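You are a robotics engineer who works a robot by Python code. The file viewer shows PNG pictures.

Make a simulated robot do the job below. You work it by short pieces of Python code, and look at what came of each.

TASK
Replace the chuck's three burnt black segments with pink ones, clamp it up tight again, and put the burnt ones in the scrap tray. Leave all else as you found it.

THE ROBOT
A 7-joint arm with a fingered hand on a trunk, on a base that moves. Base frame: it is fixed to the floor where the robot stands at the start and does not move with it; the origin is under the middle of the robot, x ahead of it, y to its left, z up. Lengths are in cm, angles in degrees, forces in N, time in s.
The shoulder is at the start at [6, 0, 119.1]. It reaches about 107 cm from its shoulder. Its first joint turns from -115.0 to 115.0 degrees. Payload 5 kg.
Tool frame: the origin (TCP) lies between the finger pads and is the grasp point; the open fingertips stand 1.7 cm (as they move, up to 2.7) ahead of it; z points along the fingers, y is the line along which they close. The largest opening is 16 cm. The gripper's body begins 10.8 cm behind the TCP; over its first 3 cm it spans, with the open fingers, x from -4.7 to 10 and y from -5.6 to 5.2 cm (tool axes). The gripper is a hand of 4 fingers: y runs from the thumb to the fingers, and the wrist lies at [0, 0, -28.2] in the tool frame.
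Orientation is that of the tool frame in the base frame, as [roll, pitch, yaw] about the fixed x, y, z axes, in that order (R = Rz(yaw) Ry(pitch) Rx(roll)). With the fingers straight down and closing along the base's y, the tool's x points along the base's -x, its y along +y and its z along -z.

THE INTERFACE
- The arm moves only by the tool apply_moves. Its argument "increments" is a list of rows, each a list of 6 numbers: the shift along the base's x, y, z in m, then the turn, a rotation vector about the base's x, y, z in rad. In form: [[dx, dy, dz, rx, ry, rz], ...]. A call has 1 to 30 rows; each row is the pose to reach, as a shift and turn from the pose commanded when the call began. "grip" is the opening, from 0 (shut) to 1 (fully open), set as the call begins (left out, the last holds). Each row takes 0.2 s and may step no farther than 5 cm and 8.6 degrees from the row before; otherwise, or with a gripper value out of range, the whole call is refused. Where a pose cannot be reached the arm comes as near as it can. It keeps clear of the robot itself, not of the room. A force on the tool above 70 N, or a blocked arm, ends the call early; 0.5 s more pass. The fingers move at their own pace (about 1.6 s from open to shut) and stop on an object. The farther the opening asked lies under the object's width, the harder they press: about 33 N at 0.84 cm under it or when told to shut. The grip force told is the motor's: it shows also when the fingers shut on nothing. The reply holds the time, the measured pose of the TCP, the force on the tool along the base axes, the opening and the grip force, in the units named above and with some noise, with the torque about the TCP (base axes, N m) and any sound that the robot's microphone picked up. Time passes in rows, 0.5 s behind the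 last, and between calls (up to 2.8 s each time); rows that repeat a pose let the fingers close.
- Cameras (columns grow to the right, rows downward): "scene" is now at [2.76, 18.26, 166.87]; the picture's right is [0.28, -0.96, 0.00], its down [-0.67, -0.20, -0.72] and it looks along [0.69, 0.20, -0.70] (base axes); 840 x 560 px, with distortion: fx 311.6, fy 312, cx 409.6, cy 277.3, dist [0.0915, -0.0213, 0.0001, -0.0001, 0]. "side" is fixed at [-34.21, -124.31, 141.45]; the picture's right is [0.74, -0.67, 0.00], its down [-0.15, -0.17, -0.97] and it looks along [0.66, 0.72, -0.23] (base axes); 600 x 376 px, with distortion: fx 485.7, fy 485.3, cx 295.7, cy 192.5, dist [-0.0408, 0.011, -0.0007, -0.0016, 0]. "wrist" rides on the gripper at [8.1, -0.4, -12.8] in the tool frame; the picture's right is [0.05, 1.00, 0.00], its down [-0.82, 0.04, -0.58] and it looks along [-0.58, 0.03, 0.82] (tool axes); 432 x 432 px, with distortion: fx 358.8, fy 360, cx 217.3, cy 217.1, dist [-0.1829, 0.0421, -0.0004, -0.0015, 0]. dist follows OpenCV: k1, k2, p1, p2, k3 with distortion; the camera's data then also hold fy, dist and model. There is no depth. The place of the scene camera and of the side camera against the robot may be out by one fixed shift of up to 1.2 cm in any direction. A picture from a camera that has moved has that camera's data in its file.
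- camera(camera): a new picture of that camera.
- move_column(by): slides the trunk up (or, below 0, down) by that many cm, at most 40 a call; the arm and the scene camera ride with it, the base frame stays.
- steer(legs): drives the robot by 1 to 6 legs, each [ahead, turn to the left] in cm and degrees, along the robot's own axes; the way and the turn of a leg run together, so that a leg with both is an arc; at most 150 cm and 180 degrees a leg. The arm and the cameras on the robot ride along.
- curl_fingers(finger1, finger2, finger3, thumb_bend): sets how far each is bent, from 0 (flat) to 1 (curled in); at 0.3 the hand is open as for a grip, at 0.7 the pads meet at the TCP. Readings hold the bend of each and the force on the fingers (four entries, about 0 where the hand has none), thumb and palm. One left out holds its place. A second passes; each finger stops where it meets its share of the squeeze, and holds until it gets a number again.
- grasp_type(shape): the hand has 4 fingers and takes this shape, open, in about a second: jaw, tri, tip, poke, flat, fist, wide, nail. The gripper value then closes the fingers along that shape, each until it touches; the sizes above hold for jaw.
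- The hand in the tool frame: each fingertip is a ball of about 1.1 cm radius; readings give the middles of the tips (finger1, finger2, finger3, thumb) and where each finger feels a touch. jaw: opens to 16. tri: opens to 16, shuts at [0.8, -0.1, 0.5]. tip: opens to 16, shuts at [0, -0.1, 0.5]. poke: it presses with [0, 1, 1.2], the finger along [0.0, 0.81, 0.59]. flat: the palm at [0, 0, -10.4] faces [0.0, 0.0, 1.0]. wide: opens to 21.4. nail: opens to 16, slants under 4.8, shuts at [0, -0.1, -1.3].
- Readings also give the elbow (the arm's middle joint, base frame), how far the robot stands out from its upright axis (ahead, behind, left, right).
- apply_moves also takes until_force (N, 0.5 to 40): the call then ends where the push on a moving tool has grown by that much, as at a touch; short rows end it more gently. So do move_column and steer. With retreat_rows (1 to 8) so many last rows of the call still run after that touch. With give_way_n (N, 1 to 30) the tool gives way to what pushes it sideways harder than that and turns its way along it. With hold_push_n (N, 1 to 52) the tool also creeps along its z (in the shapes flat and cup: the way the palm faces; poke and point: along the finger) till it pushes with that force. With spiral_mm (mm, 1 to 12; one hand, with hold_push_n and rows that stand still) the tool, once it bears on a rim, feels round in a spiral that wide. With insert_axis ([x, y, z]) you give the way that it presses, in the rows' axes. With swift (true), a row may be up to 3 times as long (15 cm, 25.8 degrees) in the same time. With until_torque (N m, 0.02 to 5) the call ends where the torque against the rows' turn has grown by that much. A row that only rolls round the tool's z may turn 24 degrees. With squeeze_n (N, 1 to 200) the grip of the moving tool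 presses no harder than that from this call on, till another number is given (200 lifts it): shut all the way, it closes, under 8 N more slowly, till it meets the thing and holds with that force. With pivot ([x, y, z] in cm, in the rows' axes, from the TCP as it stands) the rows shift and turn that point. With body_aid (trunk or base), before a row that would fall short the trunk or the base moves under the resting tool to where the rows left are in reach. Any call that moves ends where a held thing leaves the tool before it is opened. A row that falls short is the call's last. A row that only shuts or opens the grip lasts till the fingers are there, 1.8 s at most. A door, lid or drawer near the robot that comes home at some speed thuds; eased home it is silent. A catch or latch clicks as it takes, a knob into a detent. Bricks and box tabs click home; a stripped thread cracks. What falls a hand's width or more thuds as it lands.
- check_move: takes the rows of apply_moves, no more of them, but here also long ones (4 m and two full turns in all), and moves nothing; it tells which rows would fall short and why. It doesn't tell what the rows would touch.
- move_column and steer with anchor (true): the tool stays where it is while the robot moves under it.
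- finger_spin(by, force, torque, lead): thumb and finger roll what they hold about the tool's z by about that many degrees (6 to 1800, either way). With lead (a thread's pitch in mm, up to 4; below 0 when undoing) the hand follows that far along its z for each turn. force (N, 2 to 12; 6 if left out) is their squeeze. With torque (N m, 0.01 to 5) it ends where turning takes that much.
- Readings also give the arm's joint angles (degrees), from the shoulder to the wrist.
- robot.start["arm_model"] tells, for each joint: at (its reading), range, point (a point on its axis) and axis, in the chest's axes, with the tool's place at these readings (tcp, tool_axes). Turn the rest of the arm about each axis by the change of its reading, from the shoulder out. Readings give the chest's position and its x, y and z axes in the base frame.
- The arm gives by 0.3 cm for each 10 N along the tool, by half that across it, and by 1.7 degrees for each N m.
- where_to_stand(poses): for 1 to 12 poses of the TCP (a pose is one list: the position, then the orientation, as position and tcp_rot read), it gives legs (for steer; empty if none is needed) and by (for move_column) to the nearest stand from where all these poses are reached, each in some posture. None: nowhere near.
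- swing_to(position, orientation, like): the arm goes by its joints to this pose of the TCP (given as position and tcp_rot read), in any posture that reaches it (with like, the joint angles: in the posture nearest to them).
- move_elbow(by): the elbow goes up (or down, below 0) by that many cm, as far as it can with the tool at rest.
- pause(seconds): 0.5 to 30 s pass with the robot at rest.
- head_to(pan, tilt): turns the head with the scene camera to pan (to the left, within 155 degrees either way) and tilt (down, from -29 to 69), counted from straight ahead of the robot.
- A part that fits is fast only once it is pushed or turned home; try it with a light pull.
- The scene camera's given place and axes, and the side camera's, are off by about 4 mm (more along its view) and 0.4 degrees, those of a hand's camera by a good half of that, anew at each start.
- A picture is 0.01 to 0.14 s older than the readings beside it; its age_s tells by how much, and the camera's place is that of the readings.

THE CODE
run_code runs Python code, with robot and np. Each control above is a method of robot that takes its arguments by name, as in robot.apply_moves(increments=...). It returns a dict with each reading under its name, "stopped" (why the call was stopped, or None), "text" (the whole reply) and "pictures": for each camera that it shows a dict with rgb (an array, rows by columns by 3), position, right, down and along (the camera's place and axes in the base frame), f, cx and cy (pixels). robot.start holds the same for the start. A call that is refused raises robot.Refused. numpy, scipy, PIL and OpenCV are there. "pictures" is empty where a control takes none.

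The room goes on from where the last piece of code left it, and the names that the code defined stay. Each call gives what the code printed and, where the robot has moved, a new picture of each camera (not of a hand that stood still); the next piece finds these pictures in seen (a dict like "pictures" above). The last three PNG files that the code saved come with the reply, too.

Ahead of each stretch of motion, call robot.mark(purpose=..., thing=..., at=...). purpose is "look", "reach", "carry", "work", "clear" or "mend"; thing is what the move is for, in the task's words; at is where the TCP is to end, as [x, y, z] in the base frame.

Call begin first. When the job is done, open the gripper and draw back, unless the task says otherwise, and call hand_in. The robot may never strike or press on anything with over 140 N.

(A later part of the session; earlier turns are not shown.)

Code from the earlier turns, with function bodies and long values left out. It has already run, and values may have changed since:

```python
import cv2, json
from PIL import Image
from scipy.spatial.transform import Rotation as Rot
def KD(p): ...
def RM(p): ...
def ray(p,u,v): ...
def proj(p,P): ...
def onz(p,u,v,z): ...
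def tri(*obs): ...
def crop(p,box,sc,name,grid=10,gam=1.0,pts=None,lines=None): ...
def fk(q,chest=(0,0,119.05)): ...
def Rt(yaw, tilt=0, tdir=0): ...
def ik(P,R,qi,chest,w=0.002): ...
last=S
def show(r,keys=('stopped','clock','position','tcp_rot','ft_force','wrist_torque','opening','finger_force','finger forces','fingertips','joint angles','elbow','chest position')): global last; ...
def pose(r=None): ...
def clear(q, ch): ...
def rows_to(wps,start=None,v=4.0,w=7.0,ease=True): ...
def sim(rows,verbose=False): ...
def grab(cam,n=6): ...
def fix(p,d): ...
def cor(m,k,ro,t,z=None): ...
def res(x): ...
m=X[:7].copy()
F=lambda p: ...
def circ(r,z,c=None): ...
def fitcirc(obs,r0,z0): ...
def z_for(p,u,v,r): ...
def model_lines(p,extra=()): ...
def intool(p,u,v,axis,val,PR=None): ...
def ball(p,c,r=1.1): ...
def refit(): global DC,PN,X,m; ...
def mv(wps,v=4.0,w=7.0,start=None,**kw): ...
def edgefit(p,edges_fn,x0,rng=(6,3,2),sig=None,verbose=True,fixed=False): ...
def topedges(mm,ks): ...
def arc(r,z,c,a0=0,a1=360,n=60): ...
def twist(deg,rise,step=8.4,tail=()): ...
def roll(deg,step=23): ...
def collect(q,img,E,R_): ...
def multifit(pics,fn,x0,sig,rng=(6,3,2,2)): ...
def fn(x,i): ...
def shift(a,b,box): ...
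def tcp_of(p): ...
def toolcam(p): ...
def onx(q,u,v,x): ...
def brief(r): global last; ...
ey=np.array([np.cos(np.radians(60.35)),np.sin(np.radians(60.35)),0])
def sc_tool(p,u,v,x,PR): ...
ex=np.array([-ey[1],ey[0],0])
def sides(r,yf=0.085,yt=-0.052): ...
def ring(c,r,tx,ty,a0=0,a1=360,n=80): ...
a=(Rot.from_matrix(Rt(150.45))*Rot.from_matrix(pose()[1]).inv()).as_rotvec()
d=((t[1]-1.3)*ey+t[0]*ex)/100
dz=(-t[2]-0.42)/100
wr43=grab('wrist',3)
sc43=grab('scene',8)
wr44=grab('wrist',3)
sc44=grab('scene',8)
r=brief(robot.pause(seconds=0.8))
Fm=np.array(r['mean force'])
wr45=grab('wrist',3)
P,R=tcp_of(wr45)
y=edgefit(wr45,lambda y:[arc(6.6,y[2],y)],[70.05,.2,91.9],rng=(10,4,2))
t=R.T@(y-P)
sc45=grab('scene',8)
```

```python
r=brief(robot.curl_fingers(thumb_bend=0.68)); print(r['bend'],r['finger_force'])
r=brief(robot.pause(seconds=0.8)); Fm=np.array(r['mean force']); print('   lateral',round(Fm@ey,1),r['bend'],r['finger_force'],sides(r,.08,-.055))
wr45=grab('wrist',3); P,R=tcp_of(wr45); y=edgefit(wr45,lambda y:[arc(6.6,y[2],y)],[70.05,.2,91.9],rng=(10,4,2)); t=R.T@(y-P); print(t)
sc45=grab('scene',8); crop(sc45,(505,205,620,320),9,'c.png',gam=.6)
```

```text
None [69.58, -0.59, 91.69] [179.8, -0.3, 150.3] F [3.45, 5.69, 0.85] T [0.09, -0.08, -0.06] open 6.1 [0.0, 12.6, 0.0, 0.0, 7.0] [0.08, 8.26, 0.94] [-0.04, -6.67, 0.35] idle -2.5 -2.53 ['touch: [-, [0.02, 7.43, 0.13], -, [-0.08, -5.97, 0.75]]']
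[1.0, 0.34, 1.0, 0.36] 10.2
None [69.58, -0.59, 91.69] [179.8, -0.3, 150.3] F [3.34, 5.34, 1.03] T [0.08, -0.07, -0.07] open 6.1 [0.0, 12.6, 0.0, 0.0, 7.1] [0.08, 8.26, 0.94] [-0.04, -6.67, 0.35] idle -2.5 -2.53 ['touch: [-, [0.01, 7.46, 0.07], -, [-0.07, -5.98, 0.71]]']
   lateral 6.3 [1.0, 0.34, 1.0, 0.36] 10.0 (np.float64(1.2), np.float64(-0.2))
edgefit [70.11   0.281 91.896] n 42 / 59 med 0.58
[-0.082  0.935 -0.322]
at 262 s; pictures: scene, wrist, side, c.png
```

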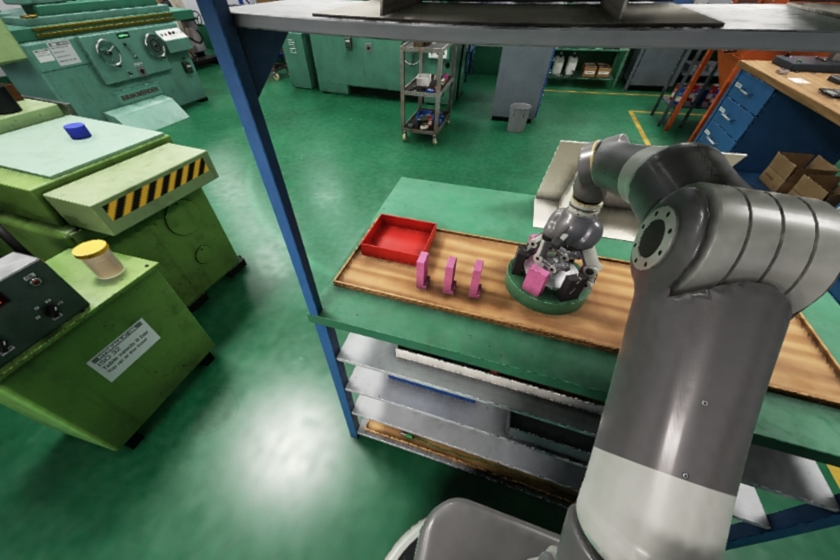

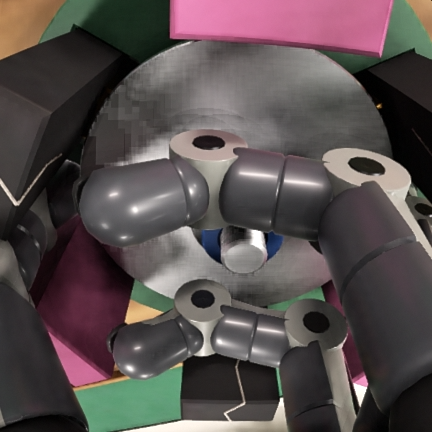

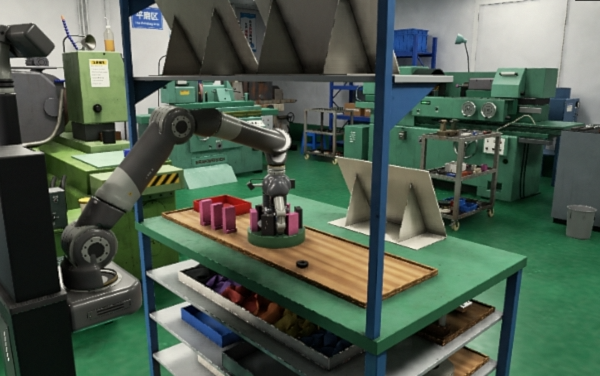

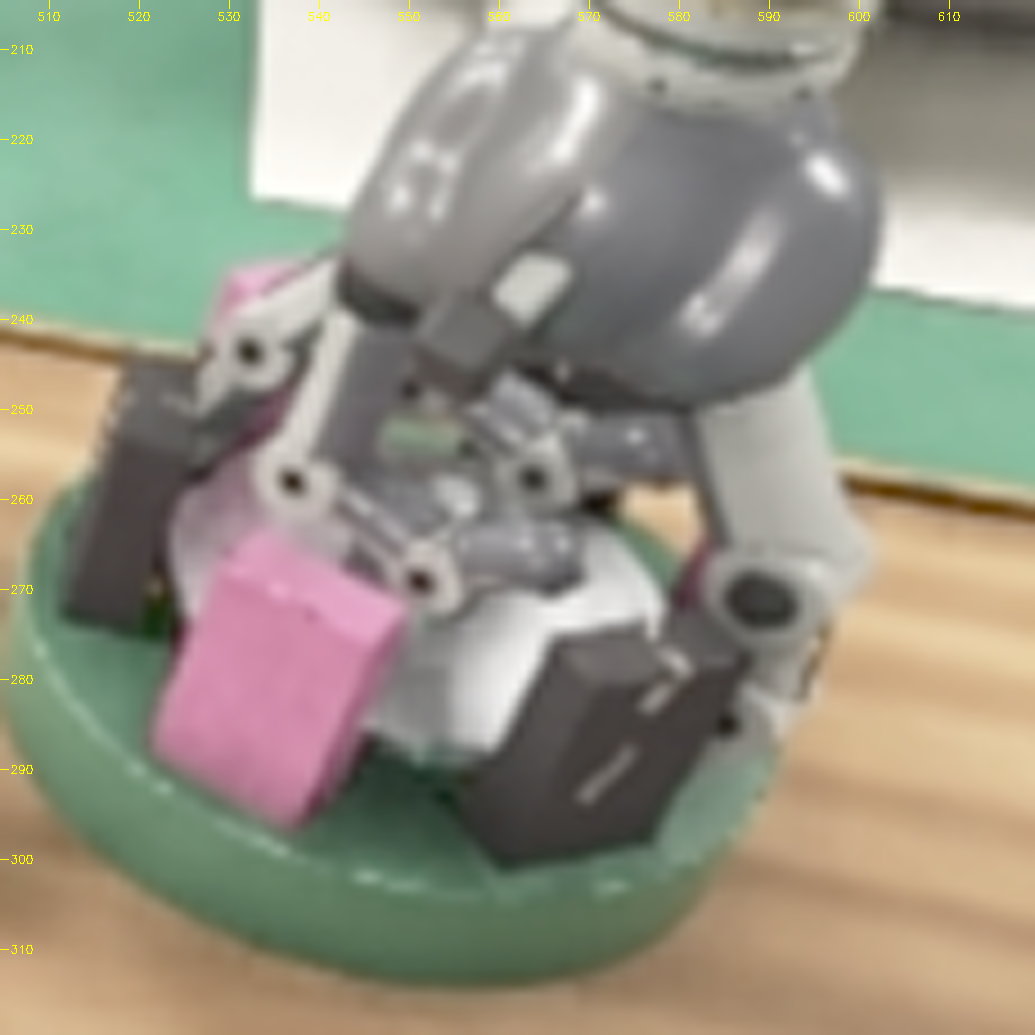

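```python
prev=7
for i in range(5):
    r=brief(robot.curl_fingers(thumb_bend=0.68)); Fm=np.array(r['mean force']); print('   lateral',round(Fm@ey,1),r['bend'],r['finger_force'],sides(r,.08,-.055))
    th=r['finger forces'][4]
    if th<prev+0.5 or th>=r['finger forces'][1]-0.5: break
    prev=th
wr45=grab('wrist',3); P,R=tcp_of(wr45); y=edgefit(wr45,lambda y:[arc(6.6,y[2],y)],[70.05,.2,91.9],rng=(10,4,2)); t=R.T@(y-P); print(t)
```

```text
None [69.53, -0.48, 91.53] [179.8, -0.3, 150.3] F [2.8, 5.07, 0.46] T [0.08, -0.07, -0.05] open 6.09 [0.0, 12.8, 0.1, 0.1, 8.3] [0.08, 8.26, 0.94] [-0.01, -6.72, 0.31] idle -2.5 -2.53 ['touch: [-, [0.06, 7.51, 0.0], -, [-0.12, -5.95, 0.68]]']
   lateral 5.8 [1.0, 0.33, 1.0, 0.36] 11.2 (np.float64(1.0), np.float64(-0.5))
None [69.52, -0.49, 91.53] [179.8, -0.3, 150.3] F [2.11, 4.51, 0.89] T [0.05, -0.06, -0.06] open 6.07 [0.0, 13.0, 0.0, 0.0, 8.8] [0.08, 8.26, 0.94] [-0.01, -6.72, 0.31] idle -2.5 -2.53 ['touch: [-, [-0.08, 7.48, 0.1], -, [-0.01, -5.88, 0.68]]']
   lateral 5.0 [1.0, 0.33, 1.0, 0.36] 10.9 (np.float64(0.9), np.float64(-0.0))
None [69.52, -0.49, 91.52] [179.8, -0.3, 150.3] F [2.39, 4.38, 0.56] T [0.1, -0.06, -0.08] open 6.06 [0.0, 13.0, 0.0, 0.0, 9.0] [0.08, 8.26, 0.94] [-0.01, -6.72, 0.31] idle -2.5 -2.53 ['touch: [-, [-0.06, 7.52, 0.08], -, [-0.14, -5.93, 0.65]]']
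   lateral 5.0 [1.0, 0.33, 1.0, 0.36] 11.1 (np.float64(1.1), np.float64(-0.5))
edgefit [70.029  0.225 91.895] n 41 / 59 med 0.32
[-0.063  0.973 -0.348]
at 265 s; pictures: scene, wrist, side
```

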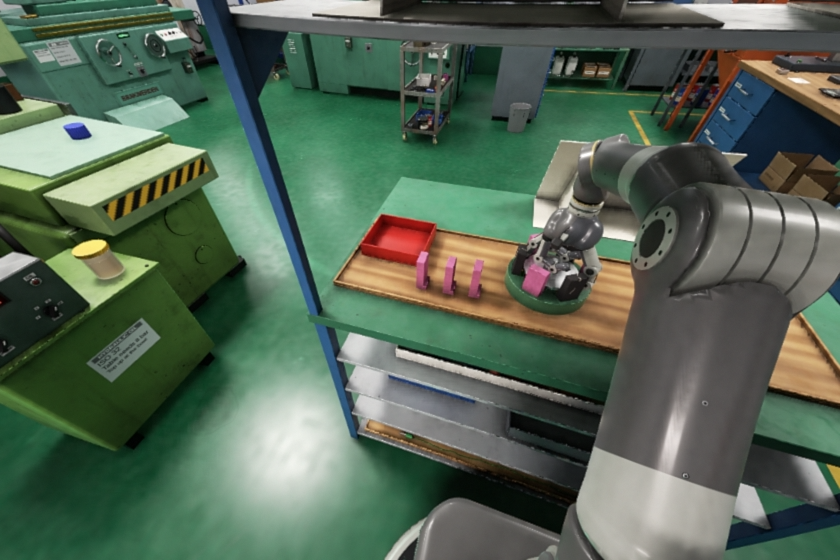

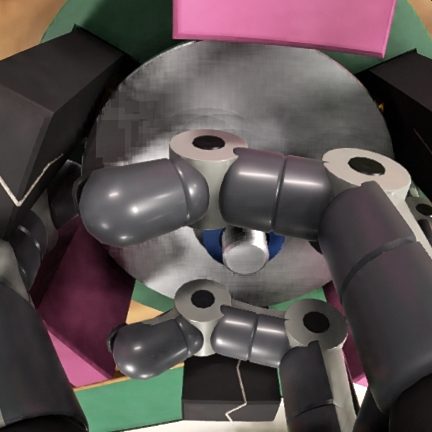

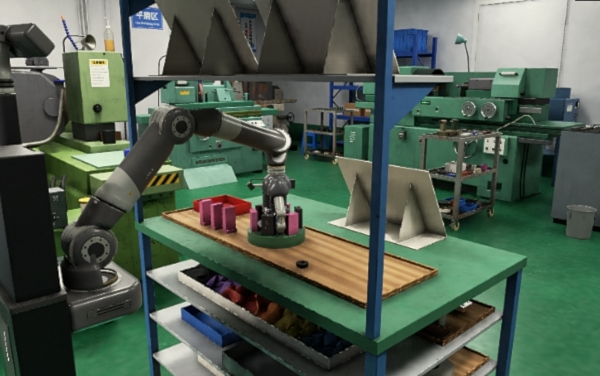

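```python
robot.mark(purpose='carry',thing="the clamp disc with its spacer, off the stud",at=[69.6,-0.3,101.5])
logs=[]
d=(0.36*ey)/100
for i,row in enumerate([[d[0],d[1],.0008,0,0,0],[0,0,.0025,0,0,0],[0,0,.0025,0,0,0],[0,0,.0025,0,0,0]]):
    r=brief(robot.apply_moves(increments=[row]*3)); Fm=np.array(r.get('mean force',r['ft_force'])); print('   lateral',round(Fm@ey,1),sides(r,.075,-.057))
    w=grab('wrist',2); s_=grab('side',6); c_=grab('scene',5); logs.append((r,w,s_,c_))
    print('   ',s_['rgb'][216:233,259:261].astype(float).mean(1)[:,2].round(0).astype(int))
    if r['stopped']: break
tiles=[cv2.resize(l[3]['rgb'][262:298,535:575],None,fx=8,fy=8,interpolation=cv2.INTER_CUBIC) for l in logs]
Image.fromarray((255*(np.hstack(tiles)/255.)**.55).astype(np.uint8)).save('a.png')
tiles=[cv2.resize(l[2]['rgb'][205:245,250:290],None,fx=8,fy=8,interpolation=cv2.INTER_CUBIC) for l in logs]
Image.fromarray((255*(np.hstack(tiles)/255.)**.55).astype(np.uint8)).save('b.png')
```

```text
None [69.69, -0.5, 91.59] [179.7, -0.3, 150.3] F [-1.77, 1.61, 0.05] T [0.17, -0.11, -0.01] open 6.1 [0.1, 10.3, 0.0, 0.1, 10.1] [-0.01, 8.21, 0.84] [-0.01, -6.72, 0.31] idle -2.5 -2.53 ['touch: [-, [0.0, 7.42, 0.2], -, [-0.07, -5.78, 0.42]]']
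   lateral 0.5 (np.float64(1.6), np.float64(-1.5))
    [  3   4   4  18  68 112 107 100 102 102  63  20  14  20  16  20  28]
None [69.62, -0.47, 91.58] [179.9, -0.2, 150.6] F [-1.32, 1.84, -3.67] T [0.15, -0.11, 0.0] open 6.1 [0.0, 10.3, 0.0, 0.0, 10.0] [-0.01, 8.21, 0.84] [-0.01, -6.72, 0.31] idle -2.5 -2.53 ['touch: [-, [0.01, 7.42, 0.17], -, [-0.1, -5.7, 0.29]]']
   lateral 0.9 (np.float64(-0.2), np.float64(-3.5))
    [  3   2   2  14  60 108 106 100 101  99  55  18  13  20  16  21  28]
None [69.64, -0.5, 91.77] [-179.9, -0.2, 150.6] F [-1.07, 1.16, -6.98] T [-0.04, -0.01, 0.02] open 6.11 [0.1, 10.9, 0.0, 0.0, 10.2] [-0.01, 8.21, 0.84] [-0.02, -6.76, 0.35] idle -2.5 -2.53 ['touch: [-, [-0.06, 7.23, 0.22], -, [-0.12, -5.75, 0.26]]']
   lateral 0.5 (np.float64(-3.2), np.float64(-3.7))
    [  2   2   2  17  71 124 118 112 114 104  58  19  12  20  17  22  32]
None [69.81, -0.46, 92.04] [-179.6, -0.3, 150.6] F [0.36, 2.76, -7.87] T [-0.12, 0.07, -0.03] open 6.11 [0.1, 11.4, 0.1, 0.0, 8.8] [-0.01, 8.21, 0.84] [-0.02, -6.76, 0.35] idle -2.5 -2.53 ['touch: [-, [-0.11, 7.4, 0.38], -, [-0.11, -5.76, 0.34]]']
   lateral 2.6 (np.float64(-4.5), np.float64(-3.4))
    [  2   2   2  20  72 120 118 112 114 104  56  18  14  23  16  19  26]
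at 268 s; pictures: scene, wrist, side, a.png, b.png
```

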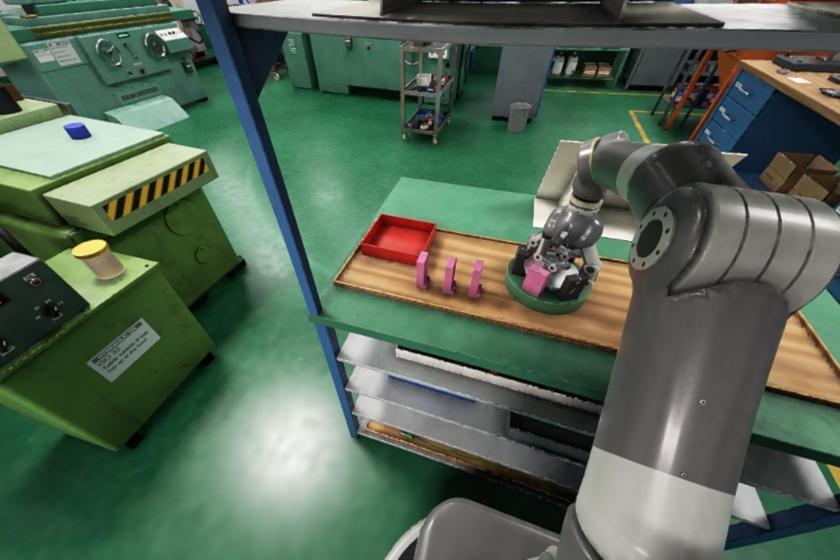

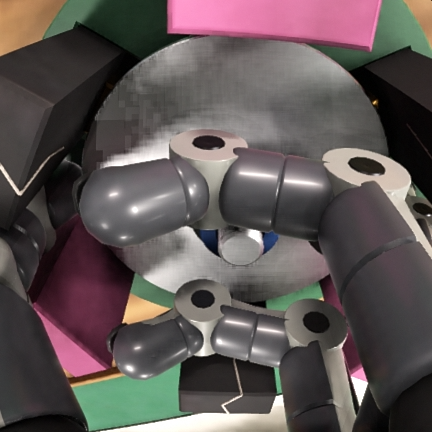

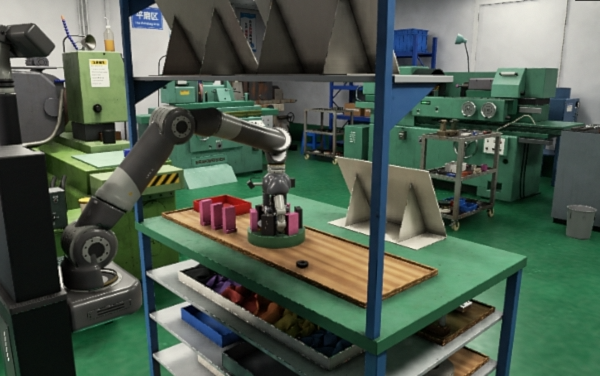

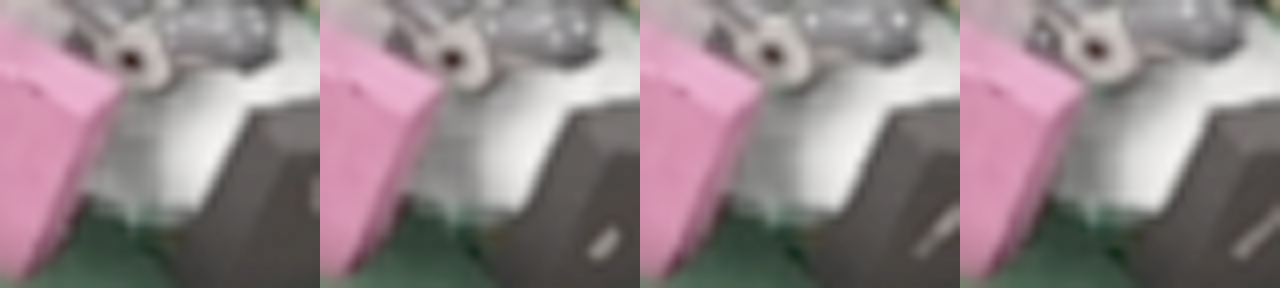

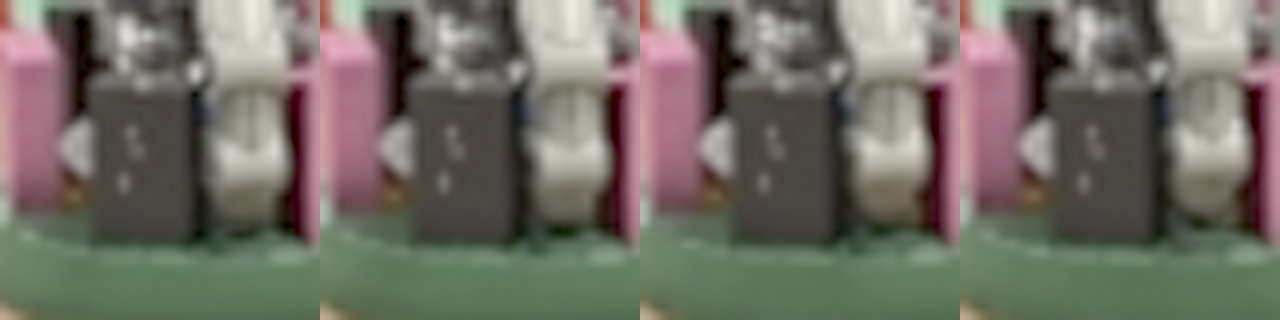

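```python
robot.mark(purpose='mend',thing="the clamp disc (thumb on the hub, finger under the rim)",at=[71.3,2.5,101.8])
r=brief(robot.curl_fingers(finger2=0.25,thumb_bend=0.30))
def Rroll(yaw,th):
    e=np.array([np.cos(np.radians(yaw)),np.sin(np.radians(yaw)),0]); return Rot.from_rotvec(e*np.radians(th)).as_matrix()@Rt(yaw)
print(Rroll(150.5,11.5))
r=brief(robot.apply_moves(increments=[[0,0,z/100,0,0,0] for z in (.4,1.2,2.5,4,5.5,7,8.3)],until_force=6))
wr46=grab('wrist',3); P,R=tcp_of(wr46); print(P)
y=edgefit(wr46,lambda y:[arc(6.6,y[2],y)],[70.05,.2,91.9],rng=(10,4,2))
x=edgefit(wr46,lambda x:topedges(np.r_[x,m[3:]],range(6)),[y[0],y[1],30.4],rng=(10,5,2))
```

```text
None [69.79, -0.53, 92.51] [-179.8, -0.2, 150.6] F [-0.06, 0.25, -1.33] T [0.01, -0.02, -0.02] open 7.8 [0.0, 0.1, 0.0, 0.0, 0.1] [0.04, 9.6, 0.49] [0.01, -9.34, 0.31] idle -2.5 -2.53 []
[[-0.87   0.483 -0.098]
 [ 0.492  0.853 -0.174]
 [-0.    -0.199 -0.98 ]]
None [69.74, -0.45, 100.79] [-179.8, -0.1, 150.6] F [-0.7, -0.3, -0.5] T [0.0, -0.02, 0.03] open 7.79 [0.0, 0.0, 0.1, 0.1, 0.0] [0.01, 9.72, 0.43] [0.01, -9.34, 0.31] idle -2.5 -2.53 []
[ 69.626  -0.389 100.697]
edgefit [70.024  0.386 91.934] n 38 / 59 med 0.25
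edgefit [70.008  0.406 30.512] n 109 / 192 med 0.25
at 273 s; pictures: scene, wrist, side
```

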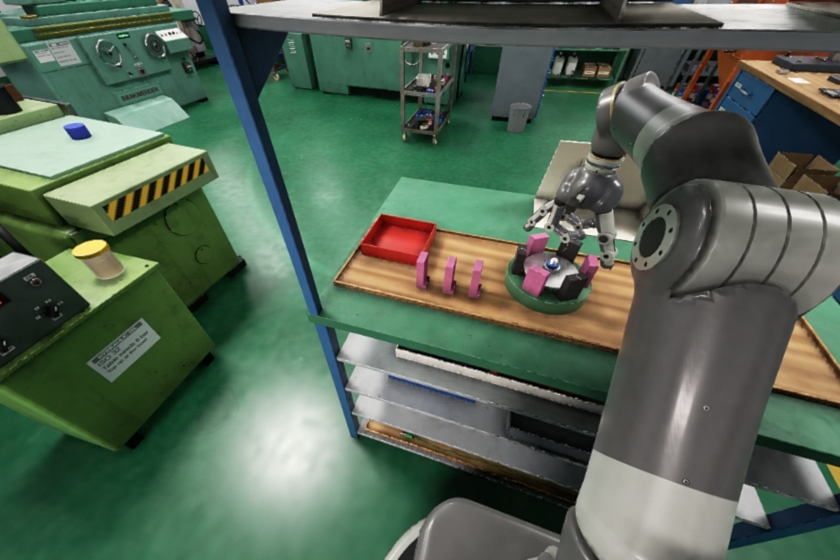

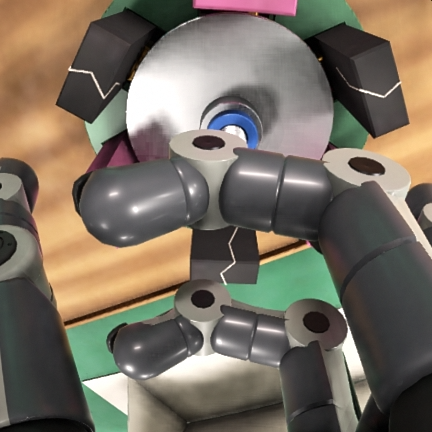

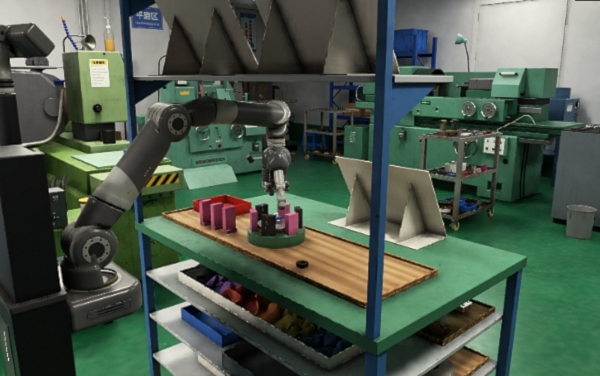

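```python
w=grab('wrist',4); s=grab('scene',4); sd=grab('side',6)
crop(w,(0,0,432,432),2,'w.png')
crop(s,(500,226,606,320),8,'s.png')
crop(sd,(245,175,310,250),10,'sd.png')
print(last)
```

```text
{'stopped': None, 'text': "clock: 273.0\nposition: [69.74, -0.45, 100.79]\ntcp_rot: [-179.8, -0.1, 150.6]\nft_force: [-0.7, -0.3, -0.5]\nwrist_torque: [0.0, -0.02, 0.03]\nopening: 7.79\nfinger_force: 0.1\nshape: fingers\nbend: [1.0, 0.25, 1.0, 0.22]\nfinger forces: [0.0, 0.0, 0.1, 0.1, 0.0, 0.1]\nfingertips: [[3.02, -2.5, -5.19], [0.01, 9.72, 0.43], [-2.95, -2.53, -5.26], [0.01, -9.34, 0.31]]\njoint angles: [3.5, 32.9, 5.3, 63.6, -34.0, 100.8, -90.5]\nelbow: [30.19, -1.15, 129.35]\njoints allow a turn about the tool's z of: [340.0, -90.0]\ntrunk travel left (down, up): [-60.0, 39.0]\nrobot x, y, heading: [0.2, 0.42, 0.1]\nstands out: [76.3, 30.2, 34.5, 34.5]\nchest position: [0.03, 0.03, 99.05]\nchest axes: [[1.0, 0.0, -0.0001], [0.0, 1.0, -0.0001], [0.0001, 0.0001, 1.0]]\nhead pan, tilt: [16.6, 44.3]", 'clock': 273.0, 'position': [69.74, -0.45, 100.79], 'tcp_rot': [-179.8, -0.1, 150.6], 'ft_force': [-0.7, -0.3, -0.5], 'wrist_torque': [0.0, -0.02, 0.03], 'opening': 7.79, 'finger_force': 0.1, 'shape': 'fingers', 'bend': [1.0, 0.25, 1.0, 0.22], 'finger forces': [0.0, 0.0, 0.1, 0.1, 0.0, 0.1], 'fingertips': [[3.02, -2.5, -5.19], [0.01, 9.72, 0.43], [-2.95, -2.53, -5.26], [0.01, -9.34, 0.31]], 'joint angles': [3.5, 32.9, 5.3, 63.6, -34.0, 100.8, -90.5], 'elbow': [30.19, -1.15, 129.35], "joints allow a turn about the tool's z of": [340.0, -90.0], 'trunk travel left (down, up)': [-60.0, 39.0], 'robot x, y, heading': [0.2, 0.42, 0.1], 'stands out': [76.3, 30.2, 34.5, 34.5], 'chest position': [0.03, 0.03, 99.05], 'chest axes': [[1.0, 0.0, -0.0001], [0.0, 1.0, -0.0001], [0.0001, 0.0001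, 1.0]], 'head pan, tilt': [16.6, 44.3], 'pictures': {}}
at 273 s; pictures: w.png, s.png, sd.png
```

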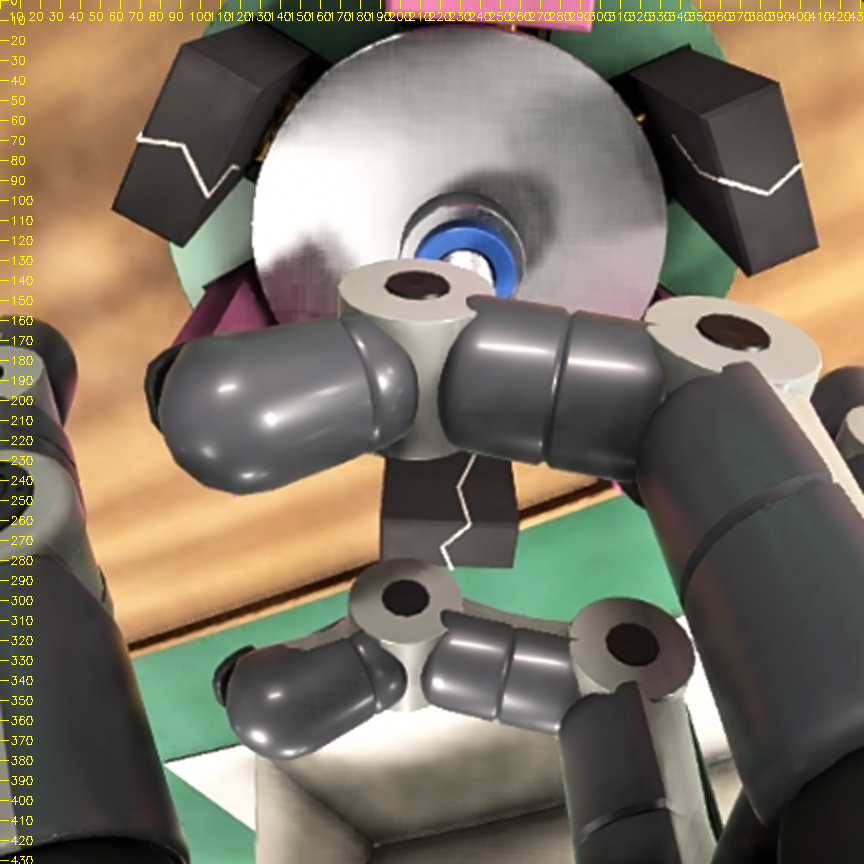

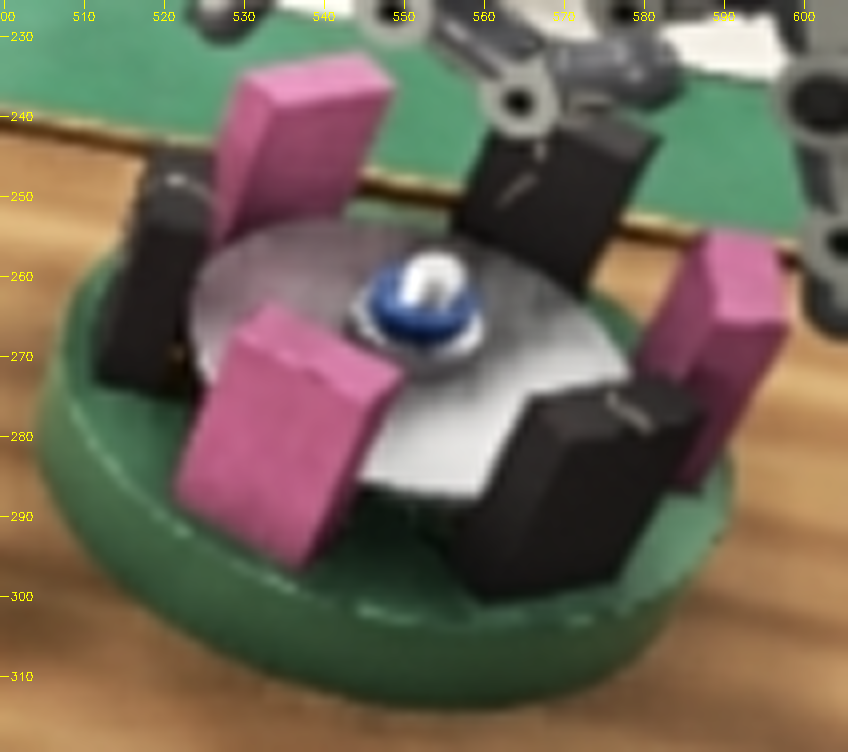

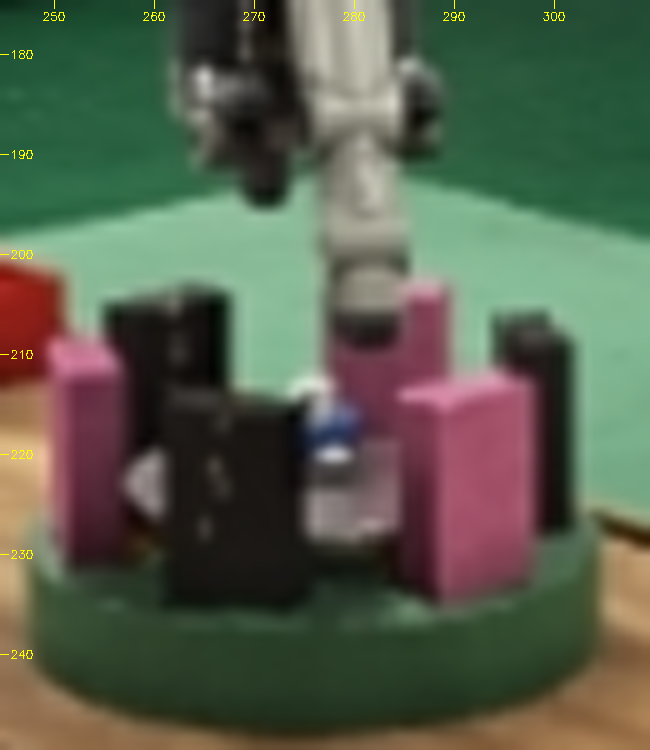

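```python
C=np.array([70.05,0.33,0]); ey=np.array([np.cos(np.radians(60.5)),np.sin(np.radians(60.5)),0]); ex=np.array([-ey[1],ey[0],0])
RG=Rroll(150.5,11.5); PG=C+2.5*ey
robot.mark(purpose='reach',thing='clamp disc',at=[float(PG[0]),float(PG[1]),92.8])
brief(robot.grasp_type(shape='tip'))
rows=rows_to([(PG+[0,0,101.3],RG)],v=1.0,w=2.5); sim(rows)
rows+= [rows[-1]]
r=brief(robot.apply_moves(increments=rows,grip=0.585))
print(r['fingertips'])
w=grab('wrist',4)
P,R=tcp_of(w); print(P,Rot.from_matrix(R).as_euler('xyz',degrees=True))
y=edgefit(w,lambda y:[arc(6.6,y[2],y)],[70.05,.3,91.9],rng=(10,4,2))
x=edgefit(w,lambda x:topedges(np.r_[x,m[3:]],range(6)),[70.05,.3,30.5],rng=(10,5,2))
for t in r['fingertips']:
    q=P+R@np.array(t); print(np.round([(q-y)@ex,(q-y)@ey,q[2]],2))
crop(w,(0,0,432,432),2,'w.png',grid=50,lines=[proj(F(w),arc(6.6,y[2],y))])
```

```text
None [69.74, -0.45, 100.76] [-179.9, -0.3, 150.4] F [0.0, 0.6, -0.3] T [0.01, 0.04, 0.04] open 16.0 [0.0, 0.0, 0.0, 0.1, 0.1] [-0.08, 9.0, 0.68] [-0.02, -9.35, 0.4] idle 12.1 11.91 []
n 7 end q [ -6.  43.   0.  47. -50. 120. -96.] max err 0.0 min shelf gap 6.6
None [71.33, 2.47, 101.28] [-168.6, 0.2, 150.4] F [-0.4, 0.7, 0.8] T [0.0, 0.01, -0.01] open 9.3 [0.1, 0.0, 0.0, 0.0, 0.0] [-0.01, 5.74, 0.59] [-0.06, -5.97, 0.4] idle 12.32 12.47 []
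[[3.06, 12.32, -1.4], [-0.01, 5.74, 0.59], [-3.05, 12.47, -1.46], [-0.06, -5.97, 0.4]]
[ 71.118   2.465 101.188] [-168.517    0.25   150.492]
edgefit [70.063  0.308 91.848] n 58 / 59 med 0.26
edgefit [70.014  0.427 30.512] n 129 / 192 med 0.45
[  3.2   14.75 100.09]
[ 0.13  7.9  99.47]
[ -2.91  14.91 100.15]
[  0.09  -3.53 101.98]
at 276 s; pictures: scene, wrist, side, w.png
```

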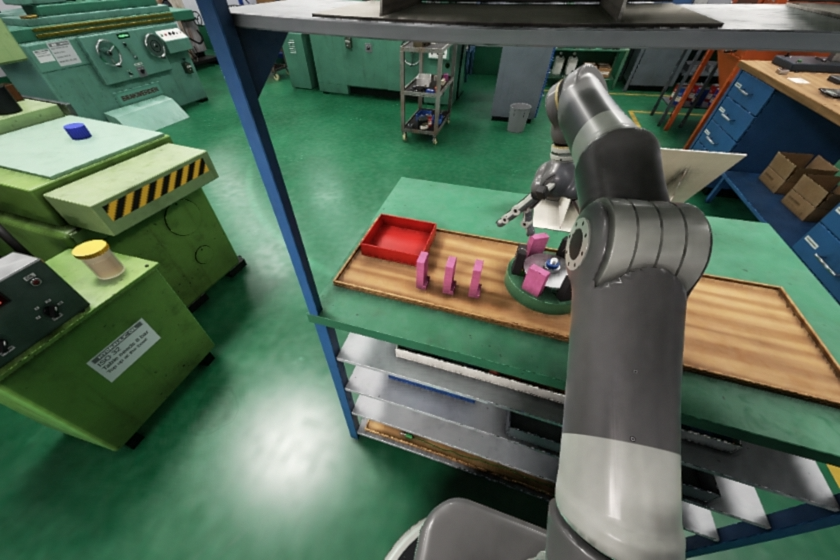

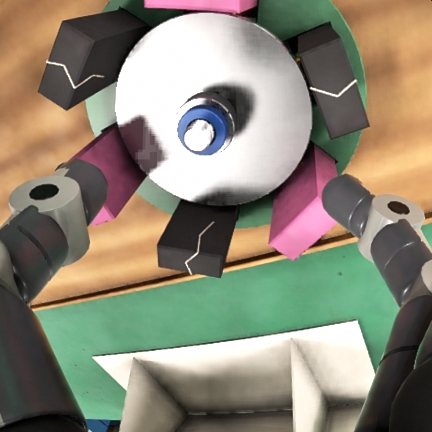

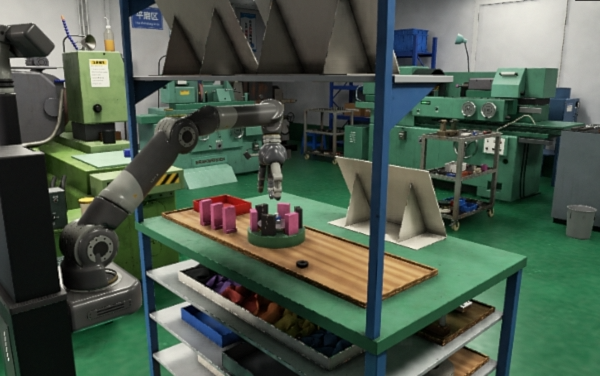

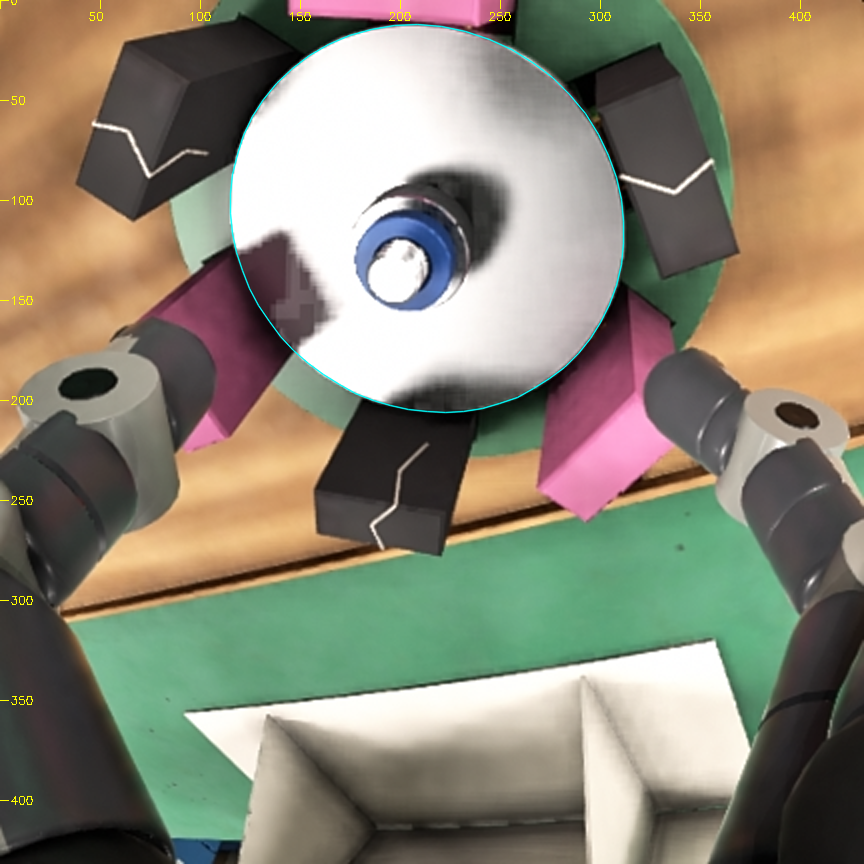

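```python
P0,R0=pose()
sh=-0.1*ex+0.08*ey
rows=[list((sh*min(1,(i+1)/2)+np.array([0,0,-d]))/100)+[0,0,0] for i,d in enumerate([0.6,1.5,2.5,3.5,4.5,5.5,6.3,6.9,7.4,7.8,8.1,8.3,8.5,8.7,8.9])]
r=brief(robot.apply_moves(increments=[[float(a) for a in b] for b in rows],until_force=3))
print(r['text'])
w=grab('wrist',4)
P,R=tcp_of(w); print(P,Rot.from_matrix(R).as_euler('xyz',degrees=True))
for t in r['fingertips']:
    q=P+R@np.array(t); print(np.round([(q-y)@ex,(q-y)@ey,q[2]],2))
crop(w,(0,0,432,432),2,'w.png',grid=50)
crop(grab('side',6),(245,175,310,250),10,'sd.png')
```

```text
stopped in row 15: the force on the tool changed by as much as was asked; the commanded pose now lies on the row's line, as far along as the tool got [71.45, 2.57, 92.74] [-168.8, 0.1, 150.3] F [-0.3, -0.1, 2.7] T [0.1, -0.07, 0.01] open 9.31 [0.0, 1.6, 0.0, 0.0, 0.0] [-0.01, 5.74, 0.59] [-0.06, -5.97, 0.4] idle 12.32 12.47 ['touch: [-, [0.18, 5.94, 1.74], -, -]']
clock: 280.7
position: [71.45, 2.57, 92.74]
tcp_rot: [-168.8, 0.1, 150.3]
ft_force: [-0.3, -0.1, 2.7]
wrist_torque: [0.1, -0.07, 0.01]
opening: 9.31
finger_force: 0.0
shape: tip
bend: [0.01, 0.47, 0.01, 0.47]
finger forces: [0.0, 1.6, 0.0, 0.0, 0.0, 0.0]
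fingertips: [[3.06, 12.32, -1.4], [-0.01, 5.74, 0.59], [-3.05, 12.47, -1.46], [-0.06, -5.97, 0.4]]
touch: [-, [0.18, 5.94, 1.74], -, -]
joint angles: [-4.6, 42.9, 2.9, 59.3, -42.8, 102.0, -83.6]
elbow: [35.11, 2.59, 124.82]
joints allow a turn about the tool's z of: [330.0, -90.0]
trunk travel left (down, up): [-60.0, 39.0]
robot x, y, heading: [0.2, 0.42, 0.1]
stands out: [81.9, 30.2, 34.5, 34.5]
chest position: [0.02, 0.02, 99.05]
chest axes: [[1.0, 0.0, 0.0], [0.0, 1.0, 0.0], [0.0, 0.0, 1.0]]
head pan, tilt: [16.6, 44.3]
stopped in row 15: the force on the tool changed by as much as was asked; the commanded pose now lies on the row's line, as far along as the tool got
[71.381  2.617 92.73 ] [-168.807    0.198  150.406]
[ 3.03 15.02 91.7 ]
[-0.03  8.18 91.04]
[-3.08 15.17 91.75]
[-0.06 -3.27 93.5 ]
at 281 s; pictures: scene, wrist, side, w.png, sd.png
```

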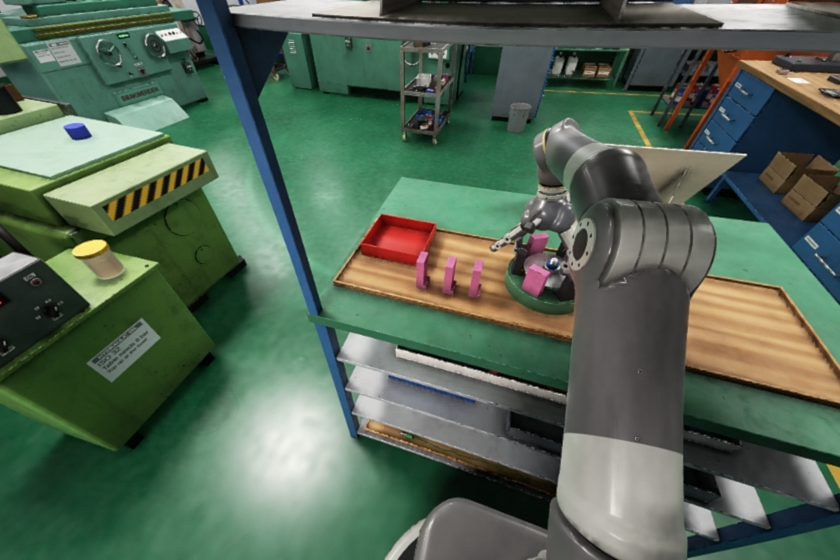

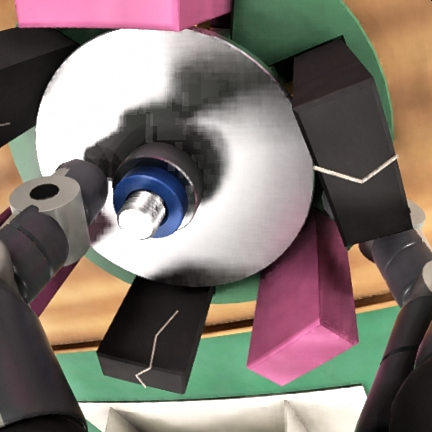

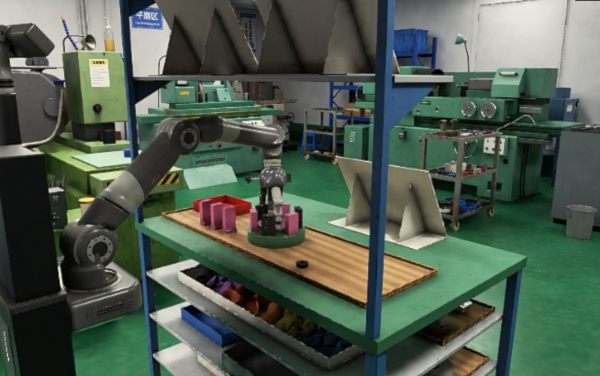

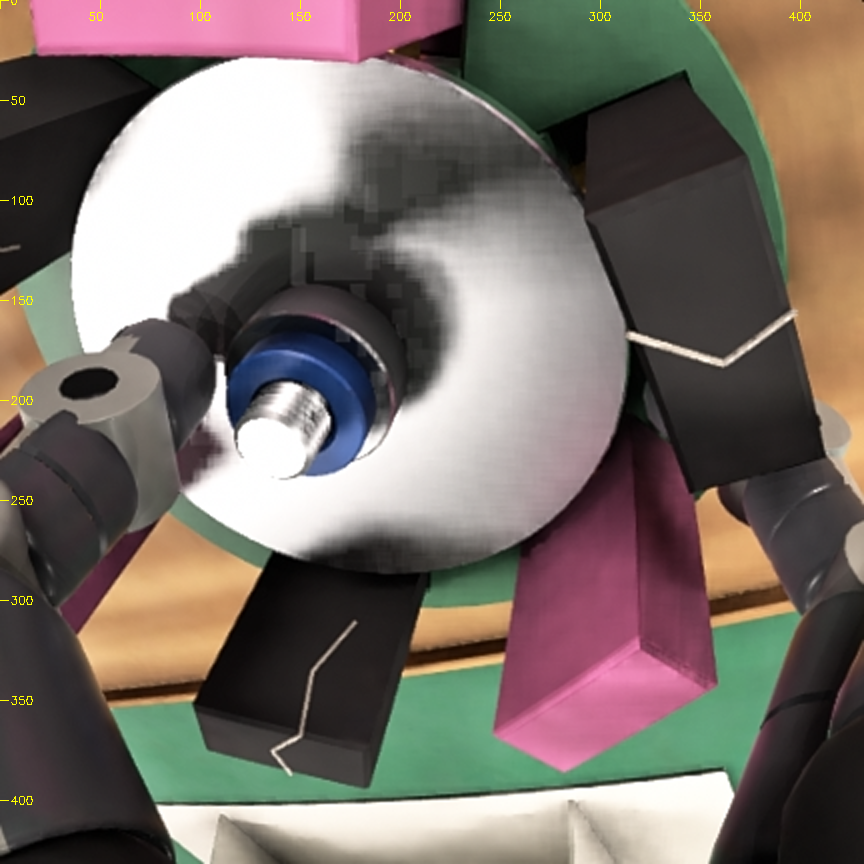

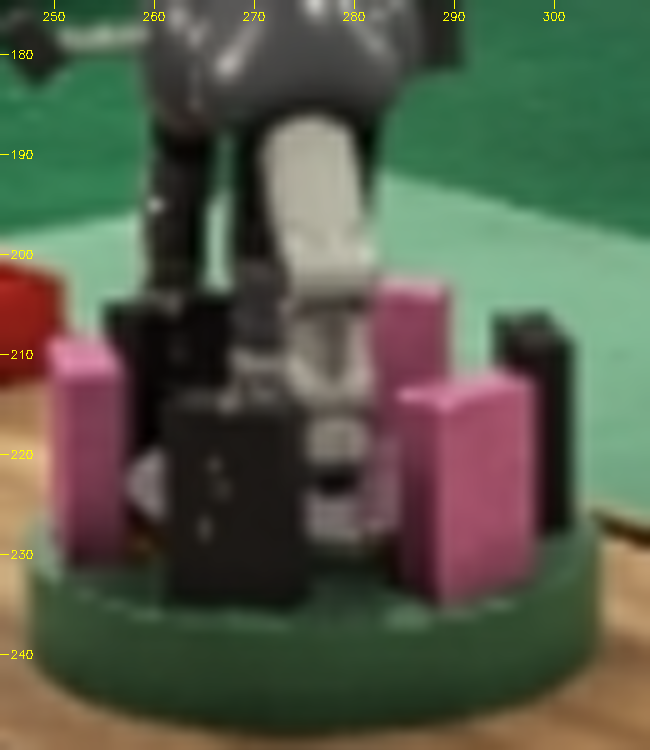

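```python
P0,R0=pose()
piv=R0@np.array([0,5.74,0.59])
rv=ex*np.radians(-1.5); sh=-0.12*ey+np.array([0,0,0.03])
rows=[[float(a) for a in np.r_[sh*t/100,rv*t]] for t in (.5,1,1)]
r=brief(robot.apply_moves(increments=rows,pivot=[float(a) for a in piv]))
r=brief(robot.apply_moves(increments=[[0]*6]*5,grip=0.46))
print(r['fingertips'])
w=grab('wrist',4)
P,R=tcp_of(w); print(P,Rot.from_matrix(R).as_euler('xyz',degrees=True))
for t in r['fingertips']:
    q=P+R@np.array(t); print(np.round([(q-y)@ex,(q-y)@ey,q[2]],2))
crop(w,(0,0,432,432),2,'w.png',grid=50)
crop(grab('side',6),(245,175,310,250),10,'sd.png')
```

```text
None [71.33, 2.38, 92.61] [-170.3, 0.1, 150.3] F [-0.1, 0.1, 0.6] T [0.12, -0.09, -0.03] open 9.6 [0.0, 1.6, 0.0, 0.0, 0.0] [0.0, 5.82, 0.7] [-0.06, -5.97, 0.4] idle 12.32 12.47 ['touch: [-, [0.09, 6.05, 1.96], -, -]']
None [71.29, 2.45, 92.63] [-170.6, 0.1, 150.4] F [-0.66, -0.33, 0.47] T [0.19, -0.11, -0.04] open 7.72 [0.1, 19.1, 0.0, 0.0, 20.1] [-0.02, 4.97, 0.64] [-0.02, -5.15, 0.41] idle 9.5 9.52 ['touch: [-, [0.05, 4.14, 0.76], -, [-0.06, -4.5, 0.34]]']
[[2.92, 9.5, 0.46], [-0.02, 4.97, 0.64], [-2.99, 9.52, 0.43], [-0.02, -5.15, 0.41]]
[71.198  2.299 92.583] [-170.417    0.195  150.31 ]
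[ 2.87 11.59 90.54]
[-0.05  7.09 91.12]
[-3.04 11.6  90.58]
[-0.01 -2.85 93.04]
at 283 s; pictures: scene, wrist, side, w.png, sd.png
```

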